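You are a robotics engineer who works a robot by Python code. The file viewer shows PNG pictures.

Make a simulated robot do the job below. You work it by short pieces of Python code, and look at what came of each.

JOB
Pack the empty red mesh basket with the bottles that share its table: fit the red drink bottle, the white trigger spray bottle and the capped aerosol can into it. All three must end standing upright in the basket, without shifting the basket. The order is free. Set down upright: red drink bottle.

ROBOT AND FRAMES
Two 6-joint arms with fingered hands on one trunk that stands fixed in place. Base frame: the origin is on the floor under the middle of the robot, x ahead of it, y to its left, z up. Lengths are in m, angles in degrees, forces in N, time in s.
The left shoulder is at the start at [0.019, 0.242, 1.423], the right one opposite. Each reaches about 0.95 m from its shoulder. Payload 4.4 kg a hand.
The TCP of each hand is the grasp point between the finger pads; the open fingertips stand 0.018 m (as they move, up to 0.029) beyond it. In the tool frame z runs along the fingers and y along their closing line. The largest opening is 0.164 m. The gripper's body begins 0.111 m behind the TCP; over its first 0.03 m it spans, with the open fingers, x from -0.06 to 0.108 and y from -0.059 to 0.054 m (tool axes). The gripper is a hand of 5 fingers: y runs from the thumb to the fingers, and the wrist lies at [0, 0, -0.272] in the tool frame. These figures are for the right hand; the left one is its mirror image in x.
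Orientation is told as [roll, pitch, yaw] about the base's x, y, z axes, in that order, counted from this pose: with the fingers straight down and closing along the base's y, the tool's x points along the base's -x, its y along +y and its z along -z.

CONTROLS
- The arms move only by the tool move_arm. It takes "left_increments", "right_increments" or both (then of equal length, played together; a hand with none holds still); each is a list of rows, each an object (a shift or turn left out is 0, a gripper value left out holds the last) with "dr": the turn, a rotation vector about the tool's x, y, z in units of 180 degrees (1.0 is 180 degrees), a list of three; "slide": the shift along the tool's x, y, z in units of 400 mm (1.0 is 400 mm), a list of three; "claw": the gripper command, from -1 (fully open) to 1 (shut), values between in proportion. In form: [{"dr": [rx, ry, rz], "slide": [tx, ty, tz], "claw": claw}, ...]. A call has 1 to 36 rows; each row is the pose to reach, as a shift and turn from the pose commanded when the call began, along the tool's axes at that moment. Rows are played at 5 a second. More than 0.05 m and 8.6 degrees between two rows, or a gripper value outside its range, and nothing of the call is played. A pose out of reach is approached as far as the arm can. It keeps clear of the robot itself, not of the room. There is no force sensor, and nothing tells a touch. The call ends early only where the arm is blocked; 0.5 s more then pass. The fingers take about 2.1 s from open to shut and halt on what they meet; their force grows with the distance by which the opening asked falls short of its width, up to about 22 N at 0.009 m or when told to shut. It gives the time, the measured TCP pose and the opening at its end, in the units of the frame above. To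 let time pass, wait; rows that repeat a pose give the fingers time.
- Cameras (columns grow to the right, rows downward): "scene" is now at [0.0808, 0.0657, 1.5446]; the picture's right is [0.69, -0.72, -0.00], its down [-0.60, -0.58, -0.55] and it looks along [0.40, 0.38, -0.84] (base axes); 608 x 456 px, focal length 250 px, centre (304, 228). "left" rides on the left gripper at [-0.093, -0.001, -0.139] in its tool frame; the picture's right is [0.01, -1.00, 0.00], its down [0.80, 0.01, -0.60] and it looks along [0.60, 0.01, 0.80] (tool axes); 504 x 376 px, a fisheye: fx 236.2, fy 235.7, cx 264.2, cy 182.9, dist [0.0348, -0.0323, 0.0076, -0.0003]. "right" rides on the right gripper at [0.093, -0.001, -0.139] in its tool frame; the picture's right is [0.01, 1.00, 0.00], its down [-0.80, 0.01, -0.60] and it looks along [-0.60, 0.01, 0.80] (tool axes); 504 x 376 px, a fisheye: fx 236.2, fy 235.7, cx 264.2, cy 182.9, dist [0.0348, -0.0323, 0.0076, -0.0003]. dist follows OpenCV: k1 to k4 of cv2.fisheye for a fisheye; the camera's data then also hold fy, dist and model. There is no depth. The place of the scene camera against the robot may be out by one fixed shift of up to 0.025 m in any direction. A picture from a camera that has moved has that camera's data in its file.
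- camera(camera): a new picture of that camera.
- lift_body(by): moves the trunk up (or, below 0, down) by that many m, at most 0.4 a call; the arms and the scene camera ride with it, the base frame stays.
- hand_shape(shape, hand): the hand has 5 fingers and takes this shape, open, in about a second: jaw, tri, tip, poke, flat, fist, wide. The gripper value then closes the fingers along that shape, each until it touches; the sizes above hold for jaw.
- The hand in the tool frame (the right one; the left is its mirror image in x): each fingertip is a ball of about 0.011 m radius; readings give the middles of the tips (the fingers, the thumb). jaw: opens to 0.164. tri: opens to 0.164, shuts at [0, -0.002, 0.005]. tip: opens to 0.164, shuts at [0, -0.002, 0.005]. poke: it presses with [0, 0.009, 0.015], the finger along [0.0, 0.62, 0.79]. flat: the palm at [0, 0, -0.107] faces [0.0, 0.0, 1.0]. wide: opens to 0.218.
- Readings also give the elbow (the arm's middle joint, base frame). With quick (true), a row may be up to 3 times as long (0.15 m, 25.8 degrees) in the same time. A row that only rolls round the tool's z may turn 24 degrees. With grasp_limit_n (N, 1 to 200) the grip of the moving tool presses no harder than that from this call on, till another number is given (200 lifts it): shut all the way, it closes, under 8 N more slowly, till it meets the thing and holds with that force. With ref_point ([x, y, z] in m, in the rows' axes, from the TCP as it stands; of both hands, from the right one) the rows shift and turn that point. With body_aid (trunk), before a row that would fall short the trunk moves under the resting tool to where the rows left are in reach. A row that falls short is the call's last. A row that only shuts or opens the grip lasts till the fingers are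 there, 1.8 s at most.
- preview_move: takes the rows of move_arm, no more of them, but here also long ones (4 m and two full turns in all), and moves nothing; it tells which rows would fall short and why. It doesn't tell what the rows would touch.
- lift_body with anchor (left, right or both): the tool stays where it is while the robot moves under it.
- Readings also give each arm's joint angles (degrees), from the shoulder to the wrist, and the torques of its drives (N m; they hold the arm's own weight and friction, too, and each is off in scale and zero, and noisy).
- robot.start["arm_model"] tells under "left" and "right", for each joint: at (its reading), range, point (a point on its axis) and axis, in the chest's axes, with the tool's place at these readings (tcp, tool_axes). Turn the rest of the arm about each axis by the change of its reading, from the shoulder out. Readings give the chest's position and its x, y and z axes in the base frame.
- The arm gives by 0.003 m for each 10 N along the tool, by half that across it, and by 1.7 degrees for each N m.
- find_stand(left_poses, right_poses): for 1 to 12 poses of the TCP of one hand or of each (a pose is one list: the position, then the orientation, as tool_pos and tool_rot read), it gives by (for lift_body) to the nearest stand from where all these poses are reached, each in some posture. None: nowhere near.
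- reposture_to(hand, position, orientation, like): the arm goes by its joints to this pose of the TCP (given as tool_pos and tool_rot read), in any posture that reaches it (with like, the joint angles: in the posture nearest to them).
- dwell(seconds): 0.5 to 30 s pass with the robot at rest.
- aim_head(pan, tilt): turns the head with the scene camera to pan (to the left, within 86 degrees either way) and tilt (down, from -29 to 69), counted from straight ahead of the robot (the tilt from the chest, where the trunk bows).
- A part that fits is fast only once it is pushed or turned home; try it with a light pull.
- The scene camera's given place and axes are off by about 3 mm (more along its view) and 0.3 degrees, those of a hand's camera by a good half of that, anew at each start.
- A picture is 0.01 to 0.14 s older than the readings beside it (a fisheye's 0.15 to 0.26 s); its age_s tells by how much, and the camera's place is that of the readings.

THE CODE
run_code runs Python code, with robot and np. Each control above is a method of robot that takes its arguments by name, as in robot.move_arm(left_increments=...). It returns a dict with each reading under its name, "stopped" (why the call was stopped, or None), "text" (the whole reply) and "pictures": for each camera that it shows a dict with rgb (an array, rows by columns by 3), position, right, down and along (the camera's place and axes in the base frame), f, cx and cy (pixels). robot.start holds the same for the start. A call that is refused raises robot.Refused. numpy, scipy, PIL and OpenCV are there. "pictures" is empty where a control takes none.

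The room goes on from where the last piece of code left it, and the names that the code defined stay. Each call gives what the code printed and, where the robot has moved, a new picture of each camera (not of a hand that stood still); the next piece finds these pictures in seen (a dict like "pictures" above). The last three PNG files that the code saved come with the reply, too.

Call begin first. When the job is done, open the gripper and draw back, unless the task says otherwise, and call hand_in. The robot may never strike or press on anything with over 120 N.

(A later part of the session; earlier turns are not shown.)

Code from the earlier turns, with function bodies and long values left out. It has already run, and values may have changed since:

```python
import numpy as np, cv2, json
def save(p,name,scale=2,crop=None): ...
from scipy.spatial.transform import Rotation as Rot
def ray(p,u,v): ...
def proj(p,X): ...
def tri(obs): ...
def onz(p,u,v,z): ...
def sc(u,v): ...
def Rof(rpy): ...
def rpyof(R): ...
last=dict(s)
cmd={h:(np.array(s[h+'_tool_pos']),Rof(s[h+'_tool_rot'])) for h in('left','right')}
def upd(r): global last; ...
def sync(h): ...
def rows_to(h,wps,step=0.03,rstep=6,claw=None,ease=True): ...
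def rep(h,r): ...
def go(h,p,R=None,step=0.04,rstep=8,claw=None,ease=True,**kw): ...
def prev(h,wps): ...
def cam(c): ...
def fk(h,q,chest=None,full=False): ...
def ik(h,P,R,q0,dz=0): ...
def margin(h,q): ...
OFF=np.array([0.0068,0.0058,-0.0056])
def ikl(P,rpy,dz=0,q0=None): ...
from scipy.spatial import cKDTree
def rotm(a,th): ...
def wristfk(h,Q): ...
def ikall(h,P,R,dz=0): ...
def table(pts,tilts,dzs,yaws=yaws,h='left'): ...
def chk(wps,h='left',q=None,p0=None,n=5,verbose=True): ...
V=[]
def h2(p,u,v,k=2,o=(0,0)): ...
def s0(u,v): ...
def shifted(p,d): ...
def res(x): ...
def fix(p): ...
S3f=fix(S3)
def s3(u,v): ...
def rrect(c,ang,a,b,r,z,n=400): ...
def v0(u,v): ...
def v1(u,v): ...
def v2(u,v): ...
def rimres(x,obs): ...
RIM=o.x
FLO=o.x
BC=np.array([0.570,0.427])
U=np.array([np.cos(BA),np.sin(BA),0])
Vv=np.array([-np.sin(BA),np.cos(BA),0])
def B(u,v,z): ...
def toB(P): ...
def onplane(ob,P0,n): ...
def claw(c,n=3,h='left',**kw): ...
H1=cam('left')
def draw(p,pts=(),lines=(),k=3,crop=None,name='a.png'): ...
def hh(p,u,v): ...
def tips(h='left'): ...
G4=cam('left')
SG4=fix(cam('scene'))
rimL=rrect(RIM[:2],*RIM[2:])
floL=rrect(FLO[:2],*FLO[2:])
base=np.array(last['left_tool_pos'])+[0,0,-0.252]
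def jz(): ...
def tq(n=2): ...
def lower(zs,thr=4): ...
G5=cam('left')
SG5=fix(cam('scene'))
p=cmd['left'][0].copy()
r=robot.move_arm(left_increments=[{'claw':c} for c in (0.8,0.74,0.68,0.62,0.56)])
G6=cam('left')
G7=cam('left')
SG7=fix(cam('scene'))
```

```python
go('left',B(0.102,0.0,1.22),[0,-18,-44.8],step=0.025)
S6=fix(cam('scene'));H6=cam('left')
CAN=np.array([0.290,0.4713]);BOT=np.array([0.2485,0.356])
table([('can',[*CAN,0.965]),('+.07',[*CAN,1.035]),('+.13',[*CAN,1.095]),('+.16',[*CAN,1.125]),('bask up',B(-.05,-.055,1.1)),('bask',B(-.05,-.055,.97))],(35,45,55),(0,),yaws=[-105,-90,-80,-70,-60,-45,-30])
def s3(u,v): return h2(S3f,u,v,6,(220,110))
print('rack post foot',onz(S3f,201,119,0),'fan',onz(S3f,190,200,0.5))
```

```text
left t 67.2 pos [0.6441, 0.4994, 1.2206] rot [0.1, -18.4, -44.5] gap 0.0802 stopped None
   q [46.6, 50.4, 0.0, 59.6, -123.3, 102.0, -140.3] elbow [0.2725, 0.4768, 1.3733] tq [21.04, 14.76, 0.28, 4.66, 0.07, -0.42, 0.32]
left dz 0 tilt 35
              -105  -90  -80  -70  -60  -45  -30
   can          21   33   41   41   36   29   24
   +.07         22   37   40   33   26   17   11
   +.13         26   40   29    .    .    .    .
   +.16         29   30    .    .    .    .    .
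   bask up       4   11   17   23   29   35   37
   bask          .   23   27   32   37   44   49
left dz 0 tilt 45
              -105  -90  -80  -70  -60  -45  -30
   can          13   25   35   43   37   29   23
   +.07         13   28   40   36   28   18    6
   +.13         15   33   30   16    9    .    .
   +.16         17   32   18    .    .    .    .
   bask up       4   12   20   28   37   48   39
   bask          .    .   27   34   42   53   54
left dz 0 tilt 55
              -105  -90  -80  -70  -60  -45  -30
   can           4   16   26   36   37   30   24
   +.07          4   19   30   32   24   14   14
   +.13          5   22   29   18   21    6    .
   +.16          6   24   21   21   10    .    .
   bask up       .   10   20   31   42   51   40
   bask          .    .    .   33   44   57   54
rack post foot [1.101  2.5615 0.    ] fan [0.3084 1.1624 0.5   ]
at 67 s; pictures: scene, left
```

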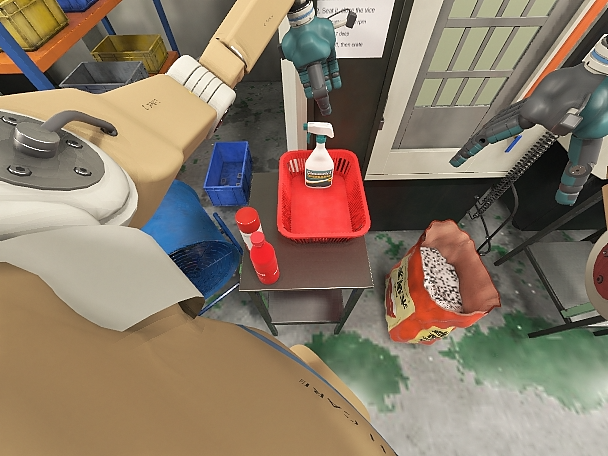

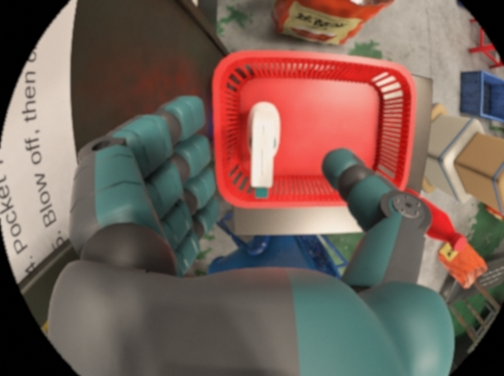

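```python
def handpts(gap):
    P=[];g=gap/2+0.012
    for x in(-.043,-.014,.014,.043):
        a=np.array([x,g,.007]);k=np.array([x,max(g+.005,.045+g*.35),-.045]);b=np.array([x,.04,-.11])
        for t in np.linspace(0,1,5):P+=[[*(a+(k-a)*t),.013],[*(k+(b-k)*t),.015]]
    a=np.array([0,-g-.003,.003]);k=np.array([0,-max(g+.012,.05+g*.35),-.04]);b=np.array([0,-.04,-.11])
    for t in np.linspace(0,1,5):P+=[[*(a+(k-a)*t),.014],[*(k+(b-k)*t),.017]]
    for x in np.linspace(-.05,.05,5):
        for y in np.linspace(-.045,.04,5):
            for z in(-.121,-.15,-.18):P.append([x,y,z,.014])
    P+=[[-.093,0,-.139,.025],[0,0,-.22,.05],[0,0,-.272,.06]]
    return np.array(P)
def dcyl(X,c,r,z0,z1):
    a=np.linalg.norm(X[:,:2]-c,axis=1)-r;b=np.maximum(z0-X[:,2],X[:,2]-z1)
    return np.where((a<0)&(b<0),np.maximum(a,b),np.hypot(np.maximum(a,0),np.maximum(b,0)))
def dbox(X,c,hs):
    Y=np.c_[(X[:,:2]-BC)@U[:2],(X[:,:2]-BC)@Vv[:2],X[:,2]];d=np.abs(Y-c)-hs
    return np.linalg.norm(np.maximum(d,0),axis=1)+np.minimum(d.max(1),0)
rimP=np.concatenate([rrect(RIM[:2],RIM[2],RIM[3]-d,RIM[4]-d,RIM[5]-d,z,300) for d,z in((0,.952),(.015,.952),(.02,.92),(.028,.89),(.036,.86))]);rimT=cKDTree(rimP)
OBS={'basket':lambda X:rimT.query(X)[0],
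'spray':lambda X:np.minimum(dbox(X,np.array([.105,0,.93]),np.array([.03,.056,.08])),dbox(X,np.array([.105,.01,1.06]),np.array([.018,.055,.075]))),
'can':lambda X:dcyl(X,CAN,.032,.85,1.026),
'bottle':lambda X:np.minimum(dcyl(X,BOT,.036,.85,1.04),dcyl(X,BOT,.018,.85,1.088))}
def plan(wps,gap,held=None,skip=(),n=5,q=None,p0=None):
    q=np.array(last['left_joint angles']) if q is None else q
    pa,Ra=cmd['left'] if p0 is None else (np.array(p0[0]),Rof(p0[1]))
    HP=handpts(gap)
    for pb,Rb in wps:
        pb=np.array(pb,float);Rb=Rof(Rb) if np.shape(Rb)==(3,) else Rb
        rv=Rot.from_matrix(Ra.T@Rb).as_rotvec();cl={};ms=[];dqs=[]
        for t in np.linspace(0,1,n+1)[1:]:
            p=pa+(pb-pa)*t;R=Ra@Rot.from_rotvec(rv*t).as_matrix()
            X=p+HP[:,:3]@R.T;rad=HP[:,3]
            so=ikall('left',p,R)
            if so:
                b=min(so,key=lambda o:np.abs(o[1]-q).sum());dqs.append(int(np.abs(b[1]-q).max()));q=b[1];ms.append(int(b[0]))
                w=p-0.272*R[:,2];X=np.r_[X,[w+(b[2]-w)*u for u in np.linspace(0,1,8)]];rad=np.r_[rad,[.07]*8]
            else: ms.append(None)
            if held:
                zz=np.linspace(-held[1],held[2],8);an=np.linspace(0,2*np.pi,16,endpoint=False)
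                Y=np.array([[held[0]*np.cos(a),held[0]*np.sin(a),z] for a in an for z in zz])+p
                X=np.r_[X,Y];rad=np.r_[rad,np.zeros(len(Y))]
            for k,f in OBS.items():
                if k not in skip: cl[k]=min(cl.get(k,9),round(float((f(X)-rad).min()),3))
        print(pb.round(3),'m',ms,'dq',dqs,q.round(0),cl)
        pa,Ra=pb,Rb
    return q
TC=42
wpa=[([0.50,0.46,1.21],[0,-35,-55]),([0.38,0.49,1.14],[0,-TC,-75]),([0.288,0.50,1.09],[0,-TC,-82]),([0.286,0.497,1.0],[0,-TC,-82]),([*CAN,0.965],[0,-TC,-82])]
q=plan(wpa,0.11)
wpb=[([*CAN,1.095],[0,-TC,-82]),(B(-.06,.08,1.10),[0,-TC,-70]),(B(-.05,-.055,1.10),[0,-TC,-50]),(B(-.05,-.055,.97),[0,-TC,-50])]
q=plan(wpb,0.063,held=(.032,.114,.06),skip=('can',),q=q,p0=wpa[-1])
q=plan([(B(-.05,-.055,.975),[0,-TC,-50]),(B(-.05,-.03,1.1),[0,-TC,-50])],0.10,skip=('can',),q=q,p0=wpb[-1])
prev('left',wpa+wpb)
```

```text
[0.5  0.46 1.21] m [14, 18, 24, 31, 30] dq [9, 9, 9, 9, 9] [   7.   76.    0.   94.  -76.   75. -141.] {'basket': 0.219, 'spray': 0.039, 'can': 0.21, 'bottle': 0.208}
[0.38 0.49 1.14] m [22, 13, 4, -3, -5] dq [8, 8, 8, 7, 352] [-12.  80.   0.  87. -55.  75. 178.] {'basket': 0.142, 'spray': 0.061, 'can': 0.098, 'bottle': 0.109}
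[0.288 0.5   1.09 ] m [-1, 1, 5, 8, 11] dq [3, 3, 3, 3, 3] [-27.  83.   0.  88. -50.  73. 160.] {'basket': 0.12, 'spray': 0.146, 'can': 0.051, 'bottle': 0.095}
[0.286 0.497 1.   ] m [10, 10, 10, 11, 12] dq [4, 4, 3, 3, 3] [-18.  65.   0.  79. -69.  80. 160.] {'basket': 0.059, 'spray': 0.213, 'can': 0.022, 'bottle': 0.083}
[0.29  0.471 0.965] m [11, 11, 11, 11, 10] dq [1, 1, 1, 1, 1] [-16.  58.   0.  79. -75.  79. 161.] {'basket': 0.02, 'spray': 0.21, 'can': 0.02, 'bottle': 0.057}
[0.29  0.471 1.095] m [8, 7, 6, 7, 9] dq [4, 4, 5, 5, 7] [-29.  85.   0.  94. -49.  68. 163.] {'basket': 0.047, 'spray': 0.223, 'bottle': 0.055}
[0.471 0.441 1.1  ] m [0, -6, -4, 0, 3] dq [8, 7, 354, 6, 6] [   5.   61.    0.   82.  -78.   81. -168.] {'basket': 0.031, 'spray': 0.065, 'bottle': 0.067}
[0.574 0.353 1.1  ] m [10, 16, 23, 29, 36] dq [6, 6, 6, 6, 6] [  13.   46.    0.   92. -104.   73. -136.] {'basket': 0.059, 'spray': 0.052, 'bottle': 0.146}
[0.574 0.353 0.97 ] m [32, 29, 26, 22, 18] dq [3, 3, 3, 3, 4] [  12.   35.    0.   75. -109.   67. -153.] {'basket': 0.027, 'spray': 0.044, 'bottle': 0.068}
[0.574 0.353 0.975] m [19, 19, 19, 19, 19] dq [0, 0, 0, 0, 0] [  12.   35.    0.   76. -109.   67. -152.] {'basket': 0.044, 'spray': 0.038, 'bottle': 0.069}
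[0.556 0.37  1.1  ] m [23, 26, 29, 32, 34] dq [4, 3, 3, 3, 3] [  10.   50.    0.   93. -100.   71. -137.] {'basket': 0.07, 'spray': 0.038, 'bottle': 0.088}
left hand would fall short: row 2, 3, 4, 5, 6, 7 (row 2: joint 6 at its end (1 is at the shoulder); short by 0.035 m and 5.0 degrees; another posture of the arm reaches the last pose; with body_aid the robot looks for a place from which the rows are in reach)
left fingertips at the last pose, as now bent (base frame): [[0.64, 0.359, 0.995], [0.626, 0.376, 0.975], [0.613, 0.392, 0.957], [0.599, 0.408, 0.937], [0.537, 0.316, 0.968]]
at 67 s; pictures: scene
```

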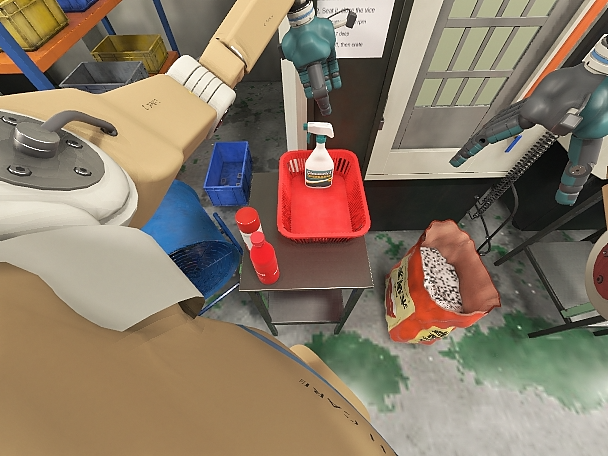

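```python
def table2(pts,tilts,yaws):
  for tilt in tilts:
    print('tilt',tilt);print('   %-8s'%'',' '.join('%8d'%y for y in yaws))
    for name,P in pts:
        o=[]
        for y in yaws:
            so=[x for x in ikall('left',P,[0,-tilt,y]) if x[1][1]<110.5]
            a=[x[0] for x in so if x[1][5]>0];b=[x[0] for x in so if x[1][5]<0]
            f=lambda a:('%d'%max(a) if a and max(a)>0 else '.')
            o.append('%8s'%(f(a)+'/'+f(b)))
        print('   %-8s'%name,' '.join(o))
table2([('can',[*CAN,0.965]),('+.07',[*CAN,1.035]),('+.13',[*CAN,1.095])],(42,55),[-105,-90,-80,-70,-60,-45])
table2([('bot',[*BOT,0.99]),('+.06',[*BOT,1.05]),('+.13',[*BOT,1.12]),('+.16',[*BOT,1.15]),('up',B(-.095,.045,1.12)),('down',B(-.095,.045,1.0))],(45,55,65,75),[-115,-105,-95,-85,-75,-60,-45])
```

```text
tilt 42
                -105      -90      -80      -70      -60      -45
   can         15/15    15/28     9/37     3/42     ./37     ./29
   +.07        16/16    10/31     6/42     2/35     ./27     ./18
   +.13        14/18     9/36     9/30    14/14      ./.      ./.
tilt 55
                -105      -90      -80      -70      -60      -45
   can           4/4    16/16    21/26    17/36    13/37     9/30
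   +.07          4/4    19/19    15/30    13/32    12/24    14/12
   +.13          5/5    15/22    14/29    15/18     21/4      6/.
tilt 45
                -115     -105      -95      -85      -75      -60      -45
   bot         12/12     9/22     4/32     ./39     ./33     ./25    12/18
   +.06         8/14     4/26     0/36     ./33     ./27     ./16      4/9
   +.13         3/20     2/33     5/30      ./.      ./.      ./.      ./.
   +.16         3/24     6/31      ./.      ./.      ./.      ./.      ./.
   up            ./.      1/1     ./10     ./20     5/31    19/46    35/35
   down          3/3      7/7    11/14     1/22     ./31     7/46    24/49
tilt 55
                -115     -105      -95      -85      -75      -60      -45
   bot           6/6    15/15    12/25     9/36     7/35     3/26     ./18
   +.06          7/7     9/18     8/30     6/37     6/29     8/19    10/11
   +.13         7/11     6/25     8/34    14/22     14/0      ./.      ./.
   +.16         5/14     7/28    13/24     13/.      ./.      ./.      ./.
   up            ./.      ./.      1/7     ./18     ./31     7/49    22/39
   down          ./.      ./.    10/10    10/19     1/29     ./47     8/54
tilt 65
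                -115     -105      -95      -85      -75      -60      -45
   bot           ./.      7/7    17/17    17/28    16/39    16/29    17/21
   +.06          0/0    10/10    13/21    13/33    14/31    17/22    14/13
   +.13          3/3     9/15    11/28    14/23    21/12      9/.      0/0
   +.16          5/5     8/18    12/25    19/14     16/.      ./.      ./.
   up            ./.      ./.      2/2     0/15     ./28     ./38     3/38
   down          ./.      ./.      ./.    12/12    12/24     1/43     ./47
tilt 75
                -115     -105      -95      -85      -75      -60      -45
   bot           ./.      ./.      8/8    18/18    22/28    24/27    25/20
   +.06          ./.      2/2    12/12    17/23    19/28    23/19    18/10
   +.13          ./.      6/6    12/18    15/23    20/14     17/0      8/.
   +.16          ./.      9/9    12/21    17/16     24/6     11/.      1/1
   up            ./.      ./.      ./.      7/9     2/23     ./30     ./25
   down          ./.      ./.      ./.      ./.    14/14    12/36     8/33
at 67 s; pictures: none, as the robot has not moved
```

```python
for qq in ([5,72,0,100,-80,25,-120],[0,70,0,105,-80,20,-110],[5,75,0,95,-80,25,-120],[0,75,0,100,-80,25,-120]):
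    P,R,pp,ax=fk('left',qq,None,True);print(qq,P+OFF,toB(P+OFF),rpyof(R),R[:,2],'wrist',pp[5])
print('wall u',toB(onz(S3f,400,226,0)),toB(onz(S3f,380,227,0)))
print('door frame',tri([h2(S3f,304,100,1),h2(H1,322,160,3,(100,20))]))
```

```text
[5, 72, 0, 100, -80, 25, -120] [0.6476 0.4491 1.3392] [ 0.0703 -0.0395  1.3392] [  9.2803 -75.1882 -32.0538] [ 0.8942 -0.3697 -0.2523] wrist [0.3976 0.5438 1.4134]
[0, 70, 0, 105, -80, 20, -110] [0.6265 0.4206 1.3177] [ 0.0353 -0.0446  1.3177] [-38.2252 -74.1031  15.3001] [ 0.892  -0.3974 -0.2152] wrist [0.3771 0.5228 1.3817]
[5, 75, 0, 95, -80, 25, -120] [0.6548 0.5065 1.3385] [ 0.1161 -0.0041  1.3385] [ 14.7373 -72.648  -32.271 ] [ 0.9163 -0.2777 -0.2884] wrist [0.3988 0.5762 1.4225]
[0, 75, 0, 100, -80, 25, -120] [0.6266 0.4744 1.3002] [ 0.0735 -0.0068  1.3002] [  9.5888 -69.5827 -30.7453] [ 0.8793 -0.3292 -0.344 ] wrist [0.3807 0.5581 1.3993]
wall u [ 0.4601 -0.6882 -0.    ] [ 0.4546 -0.5325  0.    ]
door frame (array([0.6377, 0.6379, 1.1449]), [0.0453, 0.0453])
at 67 s; pictures: none, as the robot has not moved
```

```python
PF=[0.648,0.455,1.36];RF=[0,-80,-20]
wp=[([0.62,0.47,1.28],[0,-40,-38]),(PF,RF)]
q=plan(wp,0.08);prev('left',wp)
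for p,R in wp: go('left',p,R)
so=ikall('left',PF,RF)
for o in so:print(o)
```

```text
[0.62 0.47 1.28] m [14, 18, 23, 28, 34] dq [6, 6, 6, 5, 6] [  28.   65.    0.   82.  -93.   80. -124.] {'basket': 0.248, 'spray': 0.065, 'can': 0.275, 'bottle': 0.237}
[0.648 0.455 1.36 ] m [47, 51, 48, 44, 42] dq [12, 13, 13, 12, 10] [   3.   74.    0.  102.  -80.   18. -116.] {'basket': 0.304, 'spray': 0.112, 'can': 0.308, 'bottle': 0.293}
every row is in reach
left fingertips at the last pose, as now bent (base frame): [[0.679, 0.501, 1.402], [0.674, 0.503, 1.373], [0.67, 0.504, 1.346], [0.665, 0.506, 1.317], [0.633, 0.404, 1.36]]
left t 68.7 pos [0.621, 0.471, 1.2795] rot [0.3, -40.1, -38.0] gap 0.0803 stopped None
   q [27.5, 65.3, 0.0, 82.6, -93.2, 79.4, -124.1] elbow [0.1643, 0.5497, 1.3783] tq [17.48, 15.79, 0.6, 0.72, 0.56, -1.06, 0.25]
left t 70.9 pos [0.6477, 0.4558, 1.3604] rot [0.1, -80.4, -20.0] gap 0.0803 stopped None
   q [3.0, 73.1, 0.0, 101.6, -79.5, 17.3, -117.0] elbow [0.0644, 0.5797, 1.384] tq [11.8, 16.31, 0.45, -0.07, -0.11, -1.94, 0.17]
(np.float64(42.26800379947984), array([   3.4259,   73.2098,    0.    ,  101.732 ,  -80.8823,   18.2509,
       -115.1114]), array([0.0655, 0.5811, 1.3838]))
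(np.float64(42.26800379947984), array([  3.4259,  73.2098,   0.    , 101.732 ,  99.0969, -18.2472,
        64.9096]), array([0.0655, 0.5811, 1.3838]))
(np.float64(0.33440406831508085), array([-54.2855, 146.6656,   0.    ,  97.6117, 107.1132,  55.48  ,
       112.8664]), array([0.2049, 0.4699, 1.6743]))
(np.float64(0.33440406831508085), array([-54.2855, 146.6656,   0.    ,  97.6117, -72.893 , -55.4764,
       -67.127 ]), array([0.2049, 0.4699, 1.6743]))
at 71 s; pictures: scene, left
```

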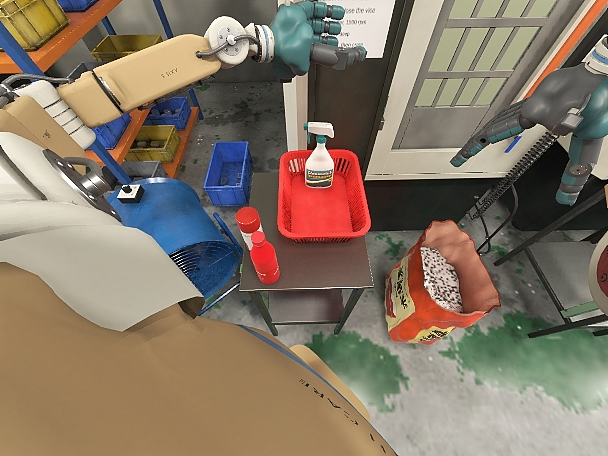

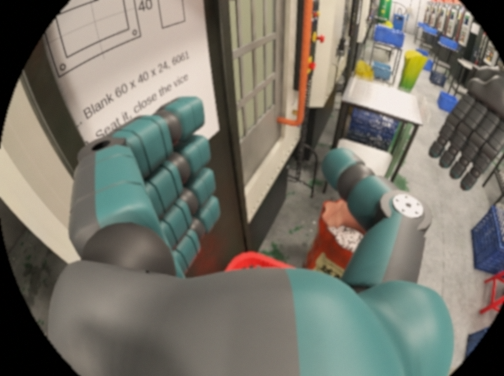

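```python
X,e=tri([(fix(seen['scene']),382,57),h2(V[2],172,60),(seen['left'],218,131)]);print(X,e,toB(X))
X2,e=tri([(fix(seen['scene']),317,58),h2(V[2],95,347),h2(V[1],118,196)]);print(X2,e,toB(X2))
if min(toB(X)[0],toB(X2)[0])>0.27:
    try:
        r=robot.reposture_to(hand='left',position=PF,orientation=RF,like=[3.4,73.2,0,101.7,99.1,-18.2,64.9]);upd(r);rep('left',r);sync('left')
    except robot.Refused as e: print('refused',e)
```

```text
[0.8503 0.4616 1.2672] [0.0022, 0.0006, 0.0016] [ 0.222  -0.1745  1.2672]
[0.7152 0.5968 1.2649] [0.0006, 0.0018, 0.0015] [0.2228 0.0166 1.2649]
at 71 s; pictures: none, as the robot has not moved
```

```python
OBS['wall']=lambda X:dbox(X,np.array([.72,-.85,1.0]),np.array([.5,1.0,1.2]))
OBS['rhand']=lambda X:dcyl(X,np.array([.654,.016]),.125,1.22,1.6)
for qq in ([-10,68,0,120,-80,12,-110],[-5,65,0,120,-80,12,-110],[-15,75,0,120,-80,12,-110],[-5,70,0,115,-80,12,-110]):
    P,R,pp,ax=fk('left',qq,None,True);print(qq,P+OFF,toB(P+OFF),rpyof(R),R[:,2],'wrist',pp[5])
PF=[0.585,0.345,1.335]
for RF in ([0,-80,-38],[0,-85,-38],[0,-85,-35]):
    print(RF,[o[1].round(0) for o in ikall('left',PF,RF)[:2]])
```

```text
[-10, 68, 0, 120, -80, 12, -110] [0.5549 0.3263 1.3078] [-0.0821 -0.0603  1.3078] [-60.3383 -74.1482  29.9183] [ 0.846  -0.5157 -0.1352] wrist [0.318  0.4607 1.3502]
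[-5, 65, 0, 120, -80, 12, -110] [0.5708 0.3082 1.35  ] [-0.0837 -0.0843  1.35  ] [-81.4896 -76.0528  49.2706] [ 0.8432 -0.5365 -0.0357] wrist [0.3347 0.4483 1.3652]
[-15, 75, 0, 120, -80, 12, -110] [0.5358 0.349  1.2712] [-0.0794 -0.0307  1.2712] [-33.149  -71.0621   3.95  ] [ 0.8277 -0.491  -0.2717] wrist [0.3039 0.4767 1.3507]
[-5, 70, 0, 115, -80, 12, -110] [0.5907 0.3597 1.3365] [-0.0332 -0.0621  1.3365] [-57.3713 -77.9042  29.9473] [ 0.8772 -0.4666 -0.113 ] wrist [0.3453 0.4807 1.3728]
[0, -80, -38] [array([ -1.,  71.,   0., 109., 124., -25.,  37.]), array([  -1.,   71.,    0.,  109.,  -56.,   25., -143.])]
[0, -85, -38] [array([ -2.,  67.,   0., 108., 133., -24.,  25.]), array([  -2.,   67.,    0.,  108.,  -47.,   24., -155.])]
[0, -85, -35] [array([ -3.,  68.,   0., 111., 128., -19.,  30.]), array([  -3.,   68.,    0.,  111.,  -52.,   19., -150.])]
at 71 s; pictures: none, as the robot has not moved
```

```python
PF=[0.572,0.33,1.335];RF=[0,-82,-28]
so=ikall('left',PF,RF);print([o[1].round(0) for o in so[:2]])
q=plan([(PF,RF)],0.08)
go('left',PF,RF)
qa=np.array(last['left_joint angles']);qb=qa+[0,0,0,0,180,0,180];qb[5]*=-1
HP=handpts(.08);cl={}
for t in np.linspace(0,1,15):
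    P,R=fk('left',qa+(qb-qa)*t);X=P+OFF+HP[:,:3]@R.T
    for k,f in OBS.items(): cl[k]=min(cl.get(k,9),round(float((f(X)-HP[:,3]).min()),3))
print(cl,qb)
if min(cl.values())>0.08:
    try:
        r=robot.reposture_to(hand='left',position=PF,orientation=RF,like=qb.tolist());upd(r);rep('left',r);sync('left')
    except robot.Refused as e: print('refused',e)
```

```text
[array([  -7.,   70.,    0.,  122., -109.,   13.,  -91.]), array([ -7.,  70.,   0., 122.,  71., -13.,  89.])]
[0.572 0.33  1.335] m [37, 33, 29, 25, 22] dq [5, 4, 6, 7, 7] [  -7.   70.    0.  122. -109.   13.  -91.] {'basket': 0.336, 'spray': 0.16, 'can': 0.274, 'bottle': 0.233, 'wall': 0.107, 'rhand': 0.145}
left t 72.6 pos [0.5746, 0.3332, 1.3355] rot [0.7, -82.4, -28.4] gap 0.0803 stopped None
   q [-6.8, 70.0, 0.0, 120.9, -106.8, 11.8, -94.1] elbow [0.0222, 0.5747, 1.3594] tq [8.37, 13.25, -0.38, 1.0, -0.51, -2.21, 0.17]
{'basket': 0.32, 'spray': 0.175, 'can': 0.275, 'bottle': 0.239, 'wall': 0.19, 'rhand': 0.131} [ -6.8  70.    0.  120.9  73.2 -11.8  85.9]
left t 78.2 pos [0.5725, 0.3297, 1.336] rot [0.3, -82.0, -28.6] gap 0.0803 stopped None
   q [-6.7, 70.4, 0.0, 121.1, 74.7, -12.1, 84.9] elbow [0.022, 0.5779, 1.3678] tq [9.18, 13.24, -0.08, 1.01, -0.52, 2.59, 0.25]
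at 78 s; pictures: scene, left
```

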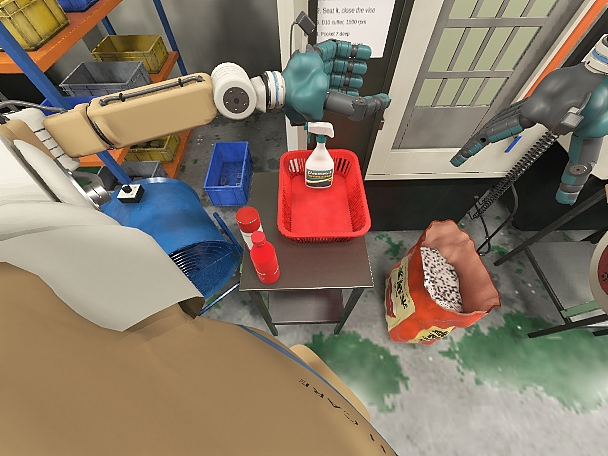

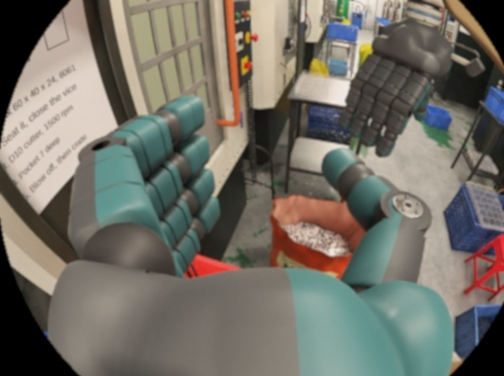

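```python
wpa=[([0.50,0.38,1.23],[0,-45,-50]),([0.38,0.46,1.14],[0,-TC,-75]),([0.288,0.50,1.09],[0,-TC,-85]),([0.288,0.497,1.0],[0,-TC,-85]),([*CAN,0.965],[0,-TC,-85])]
q=plan(wpa,0.11)
wpb=[([*CAN,1.10],[0,-TC,-85]),(B(-.06,.08,1.10),[0,-TC,-70]),(B(-.05,-.055,1.10),[0,-TC,-50]),(B(-.05,-.055,.97),[0,-TC,-50])]
q=plan(wpb,0.063,held=(.032,.114,.06),skip=('can',),q=q,p0=wpa[-1])
prev('left',wpa+wpb)
```

```text
[0.5  0.38 1.23] m [25, 27, 30, 33, 36] dq [26, 12, 9, 11, 12] [ -1.  80.   0. 108. 108. -56.  49.] {'basket': 0.249, 'spray': 0.104, 'can': 0.25, 'bottle': 0.213, 'wall': 0.209, 'rhand': 0.155}
[0.38 0.46 1.14] m [38, 41, 40, 39, 40] dq [12, 10, 9, 8, 7] [-13.  80.   0.  92. 123. -72.   2.] {'basket': 0.141, 'spray': 0.1, 'can': 0.098, 'bottle': 0.087, 'wall': 0.211, 'rhand': 0.265}
[0.288 0.5   1.09 ] m [39, 38, 37, 37, 37] dq [4, 4, 4, 4, 3] [-24.  80.   0.  87. 126. -77. -20.] {'basket': 0.117, 'spray': 0.149, 'can': 0.05, 'bottle': 0.081, 'wall': 0.231, 'rhand': 0.352}
[0.288 0.497 1.   ] m [36, 35, 33, 32, 31] dq [4, 3, 3, 3, 2] [-15.  64.   0.  77. 109. -83. -22.] {'basket': 0.056, 'spray': 0.212, 'can': 0.023, 'bottle': 0.086, 'wall': 0.276, 'rhand': 0.421}
[0.29  0.471 0.965] m [31, 32, 32, 32, 32] dq [1, 1, 1, 1, 1] [-14.  58.   0.  77. 103. -82. -21.] {'basket': 0.018, 'spray': 0.209, 'can': 0.02, 'bottle': 0.061, 'wall': 0.276, 'rhand': 0.442}
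[0.29  0.471 1.1  ] m [33, 35, 37, 40, 35] dq [4, 4, 5, 5, 7] [-26.  84.   0.  93. 129. -72. -17.] {'basket': 0.047, 'spray': 0.222, 'bottle': 0.055, 'wall': 0.276, 'rhand': 0.402}
[0.471 0.441 1.1  ] m [40, 38, 36, 34, 33] dq [7, 6, 6, 5, 5] [  6.  61.   0.  82. 101. -81.  12.] {'basket': 0.034, 'spray': 0.065, 'bottle': 0.067, 'wall': 0.154, 'rhand': 0.303}
[0.574 0.353 1.1  ] m [36, 38, 40, 41, 41] dq [6, 6, 6, 6, 6] [ 13.  46.   0.  91.  76. -73.  44.] {'basket': 0.059, 'spray': 0.052, 'bottle': 0.145, 'wall': 0.154, 'rhand': 0.199}
[0.574 0.353 0.97 ] m [42, 43, 45, 46, 48] dq [3, 3, 3, 3, 4] [ 12.  35.   0.  75.  71. -67.  27.] {'basket': 0.027, 'spray': 0.044, 'bottle': 0.068, 'wall': 0.184, 'rhand': 0.208}
every row is in reach
left fingertips at the last pose, as now bent (base frame): [[0.636, 0.359, 0.993], [0.622, 0.376, 0.974], [0.609, 0.391, 0.955], [0.595, 0.408, 0.936], [0.532, 0.316, 0.967]]
at 78 s; pictures: scene
```

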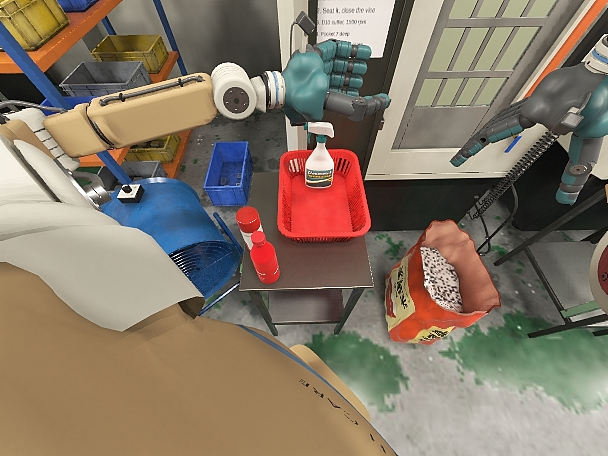

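```python
go('left',*wpa[0],claw=-0.35);go('left',*wpa[1]);C0=cam('left');go('left',*wpa[2],step=0.03);C1=cam('left')
def circ(c,r,z): t=np.linspace(0,2*np.pi,60);return np.c_[c[0]+r*np.cos(t),c[1]+r*np.sin(t),np.full(60,z)]
ls=[circ(CAN,.0315,1.025),circ(CAN,.0315,.851),circ(BOT,.016,1.087),circ(BOT,.035,.851),circ(BOT,.035,1.0)]
draw(C0,[],ls,k=3,crop=(160,20,500,290),name='a.png');draw(C1,[],ls,k=3,crop=(120,20,460,290),name='b.png')
```

```text
left t 81.0 pos [0.5, 0.382, 1.2304] rot [-0.3, -45.2, -49.3] gap 0.1085 stopped None
   q [-1.8, 80.4, 0.0, 108.2, 107.9, -54.1, 49.1] elbow [0.0448, 0.5907, 1.4244] tq [10.21, 16.7, 0.21, -1.52, 0.54, 1.51, 0.24]
left t 82.8 pos [0.3796, 0.4604, 1.1389] rot [-0.3, -42.5, -74.3] gap 0.1085 stopped None
   q [-14.1, 80.8, 0.0, 92.6, 124.3, -70.9, 1.2] elbow [0.0073, 0.5937, 1.425] tq [6.58, 16.37, 0.21, -1.29, 1.21, 0.19, 0.15]
left t 84.6 pos [0.2861, 0.5008, 1.0894] rot [0.0, -42.1, -84.7] gap 0.1085 stopped None
   q [-24.1, 80.5, 0.0, 87.1, 126.3, -76.0, -19.9] elbow [-0.0251, 0.5893, 1.4268] tq [3.49, 16.34, 0.27, -2.26, 1.27, -0.28, 0.18]
at 85 s; pictures: scene, left, a.png, b.png
```

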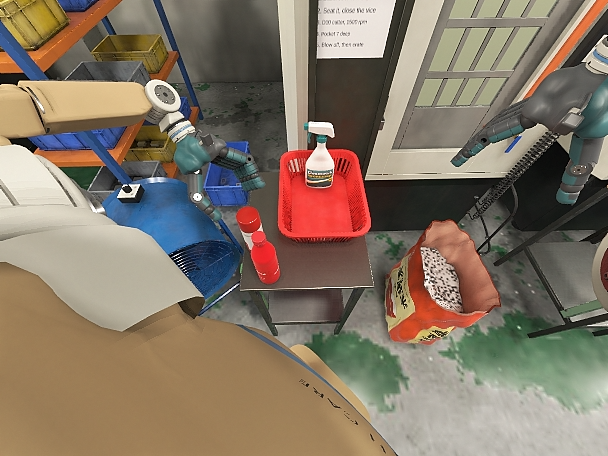

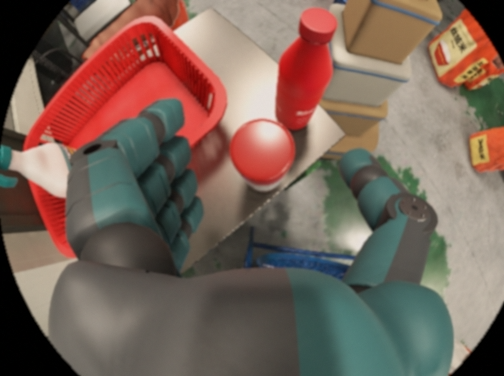

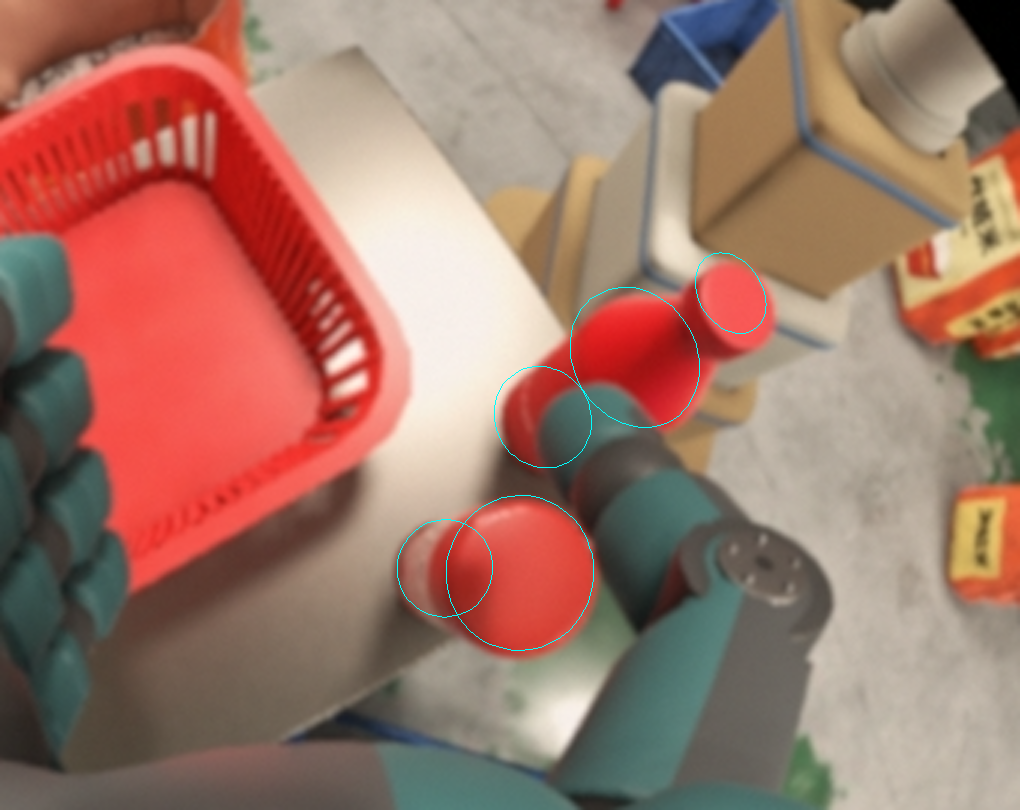

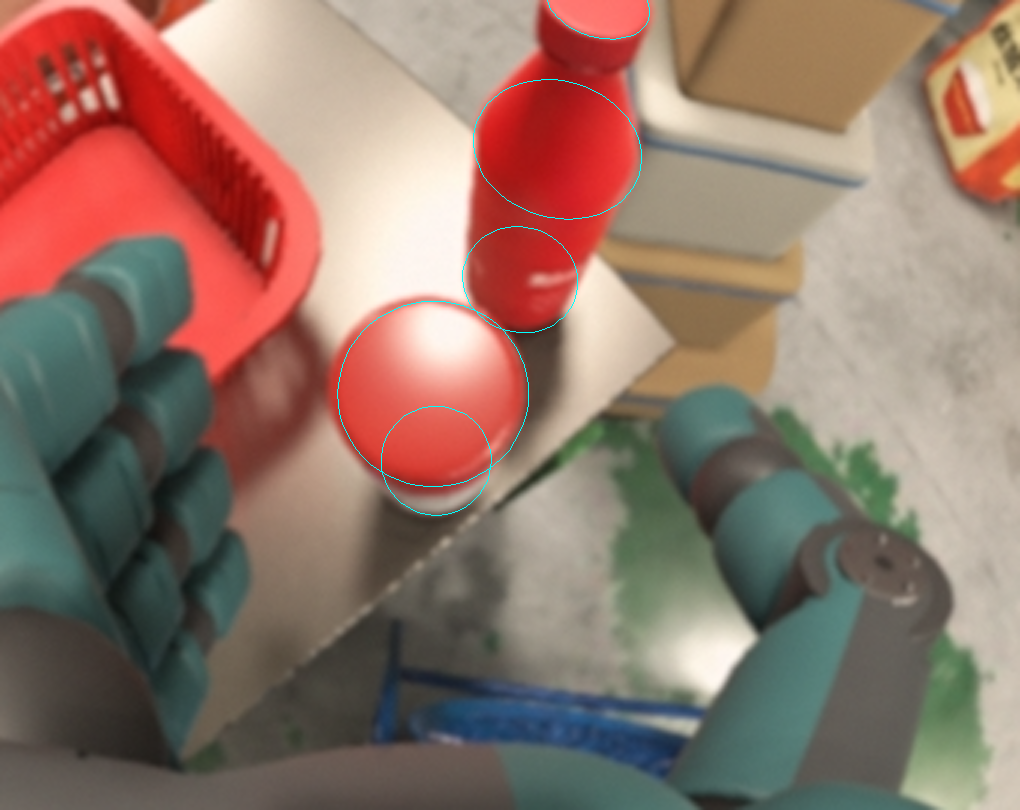

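```python
CAN=np.array([0.2912,0.4715]);BOT=np.array([0.248,0.3575])
claw(-0.2)
wp=[([0.2915,0.492,1.0],[0,-TC,-85]),([0.2922,0.4746,0.959],[0,-TC,-85])]
plan(wp,0.099)
go('left',*wp[0],step=0.02);C2=cam('left')
ls=[circ(CAN,.0325,1.025),circ(CAN,.0325,.851),circ(BOT,.016,1.087),circ(BOT,.0345,.851),circ(BOT,.0345,1.0)]
draw(C2,list(tips()),ls,k=3,crop=(120,0,460,290),name='a.png')
```

```text
claw -0.2 gap 0.0986 stopped None tips [[-0.0424, 0.0613, 0.0077], [-0.0139, 0.0611, 0.0064], [0.0137, 0.0611, 0.0071], [0.0434, 0.0611, 0.0072], [0.0005, -0.063, 0.004]] pos [0.2859, 0.5012, 1.0896]
[0.292 0.492 1.   ] m [36, 35, 34, 32, 32] dq [4, 3, 3, 3, 3] [-15.  63.   0.  78. 108. -83. -20.] {'basket': 0.054, 'spray': 0.214, 'can': 0.018, 'bottle': 0.079, 'wall': 0.273, 'rhand': 0.423}
[0.292 0.475 0.959] m [32, 31, 31, 31, 31] dq [1, 1, 1, 1, 1] [-12.  57.   0.  76. 102. -83. -21.] {'basket': 0.019, 'spray': 0.212, 'can': 0.016, 'bottle': 0.061, 'wall': 0.273, 'rhand': 0.443}
left t 87.9 pos [0.2895, 0.49, 0.9982] rot [0.0, -42.1, -84.7] gap 0.0986 stopped None
   q [-15.0, 63.1, 0.0, 78.4, 108.4, -82.1, -20.6] elbow [-0.0191, 0.5574, 1.3253] tq [3.47, 17.37, -0.1, -0.03, 1.32, -0.2, 0.33]
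at 88 s; pictures: scene, left, a.png
```

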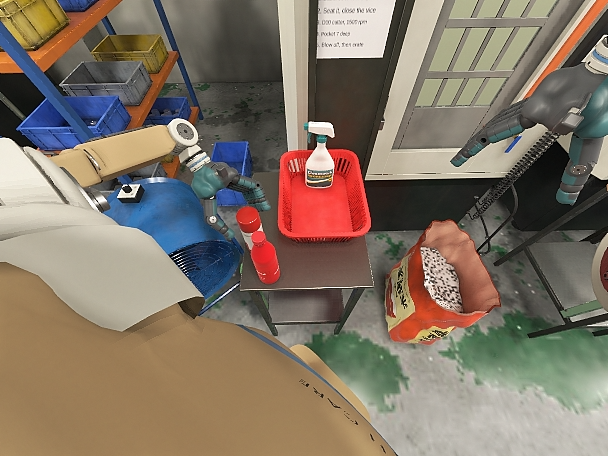

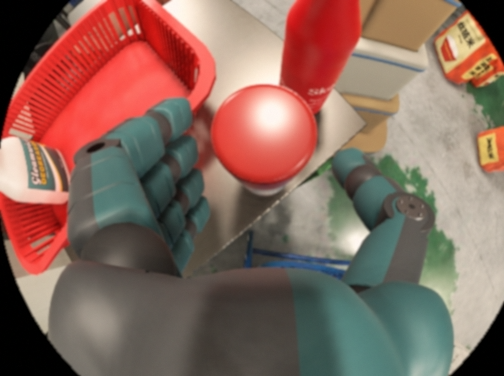

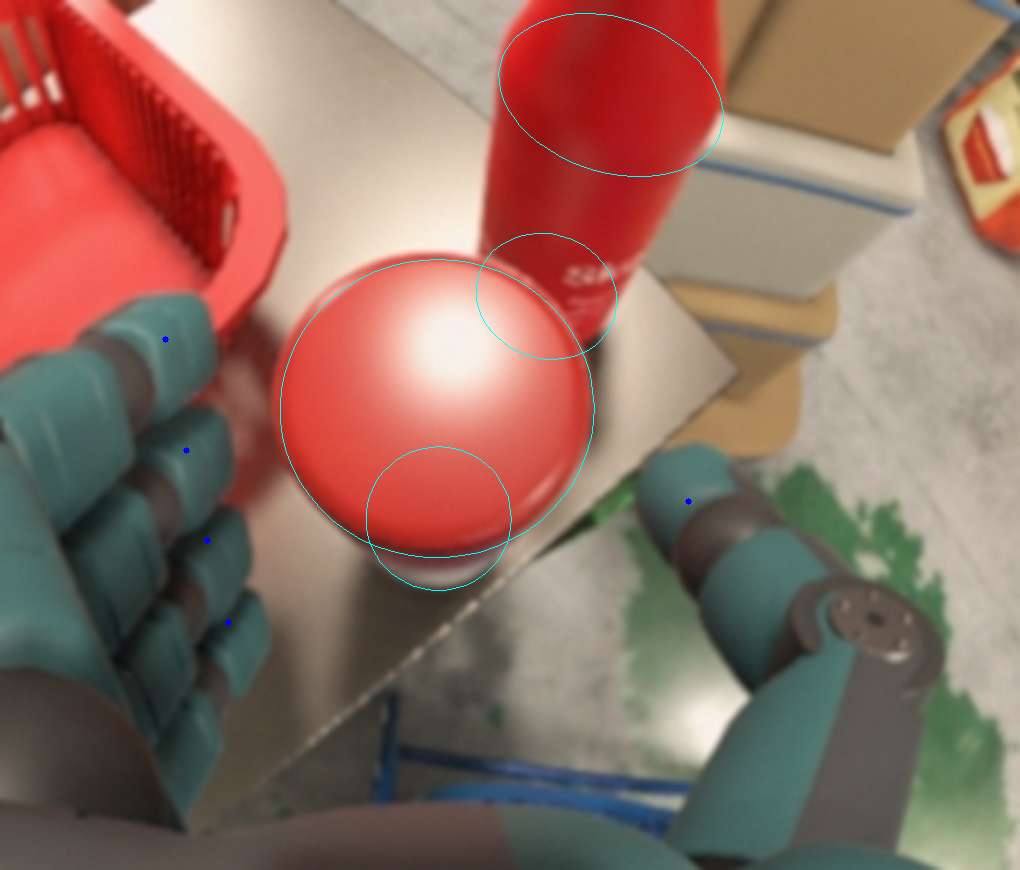

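```python
CAN=np.array([0.292,0.471])
go('left',[0.2945,0.476,0.961],[0,-TC,-85],step=0.015);C3=cam('left');SC3=fix(cam('scene'))
ls=[circ(CAN,.033,1.025),circ(CAN,.033,.955)]
draw(C3,list(tips()),ls,k=3,crop=(120,0,460,290),name='a.png');draw(SC3,list(tips()),[],k=7,crop=(180,160,310,290),name='b.png')
print((np.r_[CAN,.96]-last['left_tool_pos'])@Rof(last['left_tool_rot']))
```

```text
left t 89.4 pos [0.293, 0.4744, 0.9594] rot [0.0, -42.1, -84.7] gap 0.0986 stopped None
   q [-12.2, 56.6, 0.0, 75.1, 101.9, -82.8, -21.6] elbow [-0.0126, 0.5393, 1.2891] tq [3.74, 17.02, 0.18, 1.02, 1.34, -0.15, 0.25]
[-0.0028 -0.0013  0.0018]
at 89 s; pictures: scene, left, a.png, b.png
```

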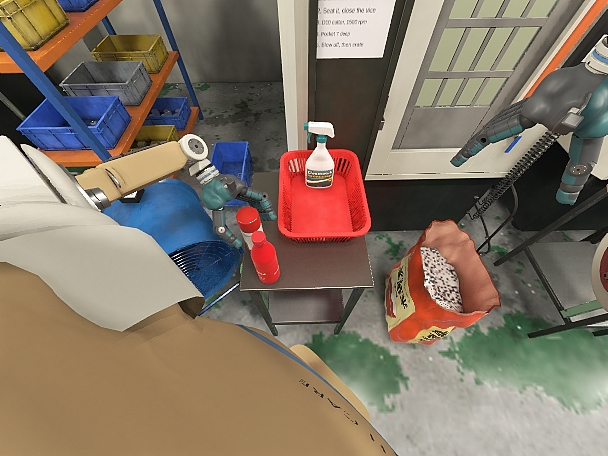

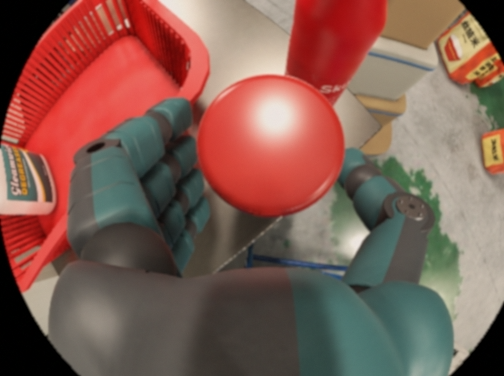

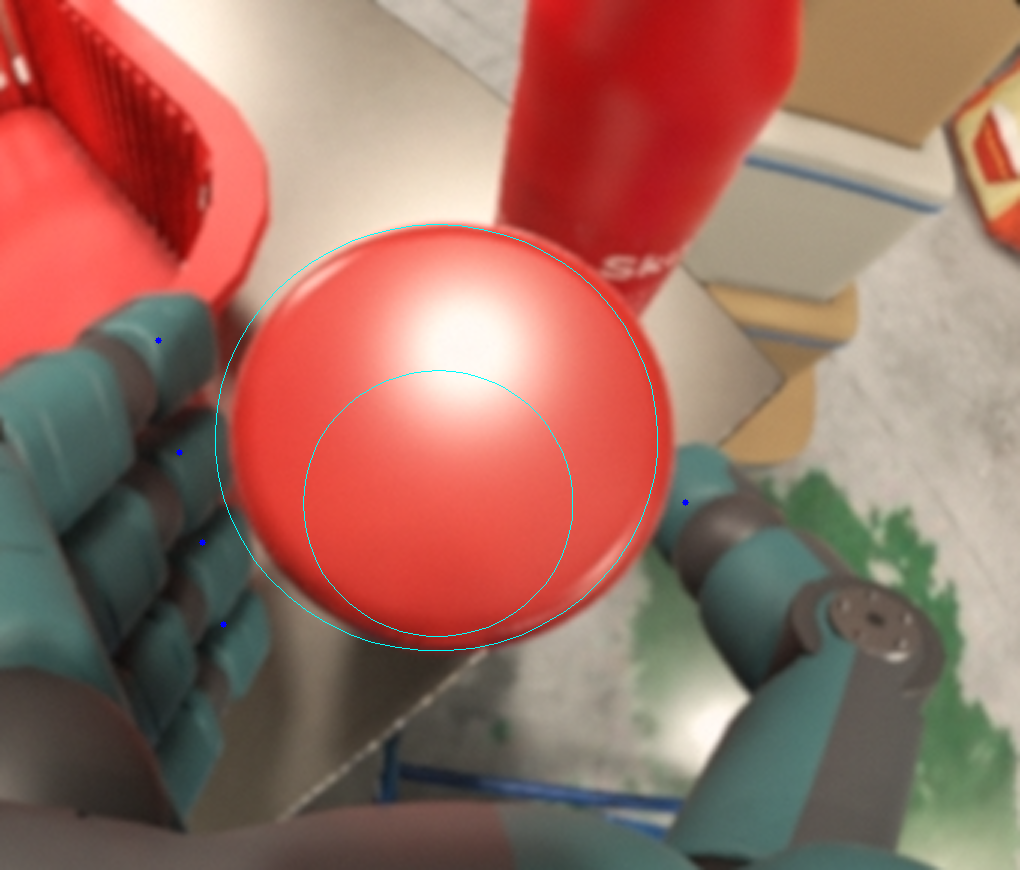

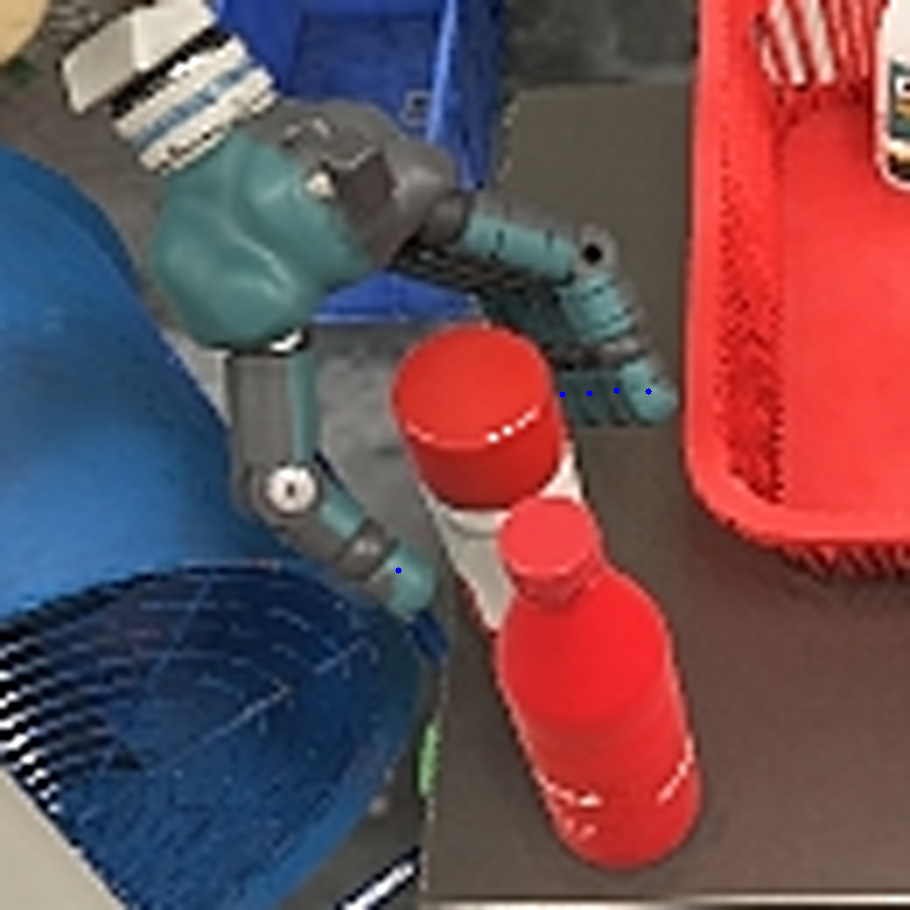

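```python
go('left',[0.293,0.476,0.961],[0,-TC,-85],step=0.015)
r=robot.move_arm(left_increments=[{'claw':c} for c in (0.0,0.08,0.14,0.2,0.26,0.34,0.5,1,1)]);upd(r);rep('left',r);print(r['left_fingertips'])
G0=cam('left');SG0=fix(cam('scene'));Pg=np.array(last['left_tool_pos'])
go('left',[0.293,0.476,0.986],[0,-TC,-85],step=0.01);print(last['left_fingertips'])
G1=cam('left');SG1=fix(cam('scene'))
save(np.hstack([G0['rgb'][40:290,150:390],G1['rgb'][40:290,150:390]]),'a.png',2.5)
save(np.hstack([SG0['rgb'][170:290,200:290],SG1['rgb'][170:290,200:290]]),'b.png',6)
```

```text
left t 89.8 pos [0.2908, 0.4748, 0.9607] rot [0.1, -42.1, -84.5] gap 0.0986 stopped None
   q [-12.6, 56.7, 0.0, 75.4, 102.0, -82.6, -21.6] elbow [-0.0137, 0.5393, 1.2906] tq [3.51, 16.38, 0.25, 1.33, 1.38, -0.2, 0.3]
left t 93.6 pos [0.291, 0.4748, 0.9608] rot [0.2, -42.0, -84.8] gap 0.0589 stopped None
   q [-12.6, 56.7, 0.0, 75.5, 102.0, -82.4, -21.7] elbow [-0.0137, 0.5393, 1.2906] tq [3.82, 17.06, -0.83, 1.44, 1.41, -0.28, 0.26]
[[-0.0436, 0.0424, 0.0072], [-0.0144, 0.0425, 0.0069], [0.0135, 0.0422, 0.0071], [0.0438, 0.0418, 0.0067], [0.0002, -0.0412, 0.0037]]
left t 94.8 pos [0.2916, 0.4743, 0.9839] rot [0.0, -42.1, -84.7] gap 0.0587 stopped None
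   q [-14.5, 60.4, 0.0, 79.4, 105.5, -81.5, -19.2] elbow [-0.0215, 0.5484, 1.3109] tq [4.96, 17.02, 0.48, 1.23, 1.93, -0.57, 0.17]
[[-0.0436, 0.0424, 0.0072], [-0.0144, 0.0425, 0.0069], [0.0135, 0.0422, 0.0071], [0.0438, 0.0418, 0.0067], [0.0002, -0.0412, 0.0037]]
at 95 s; pictures: scene, left, a.png, b.png
```

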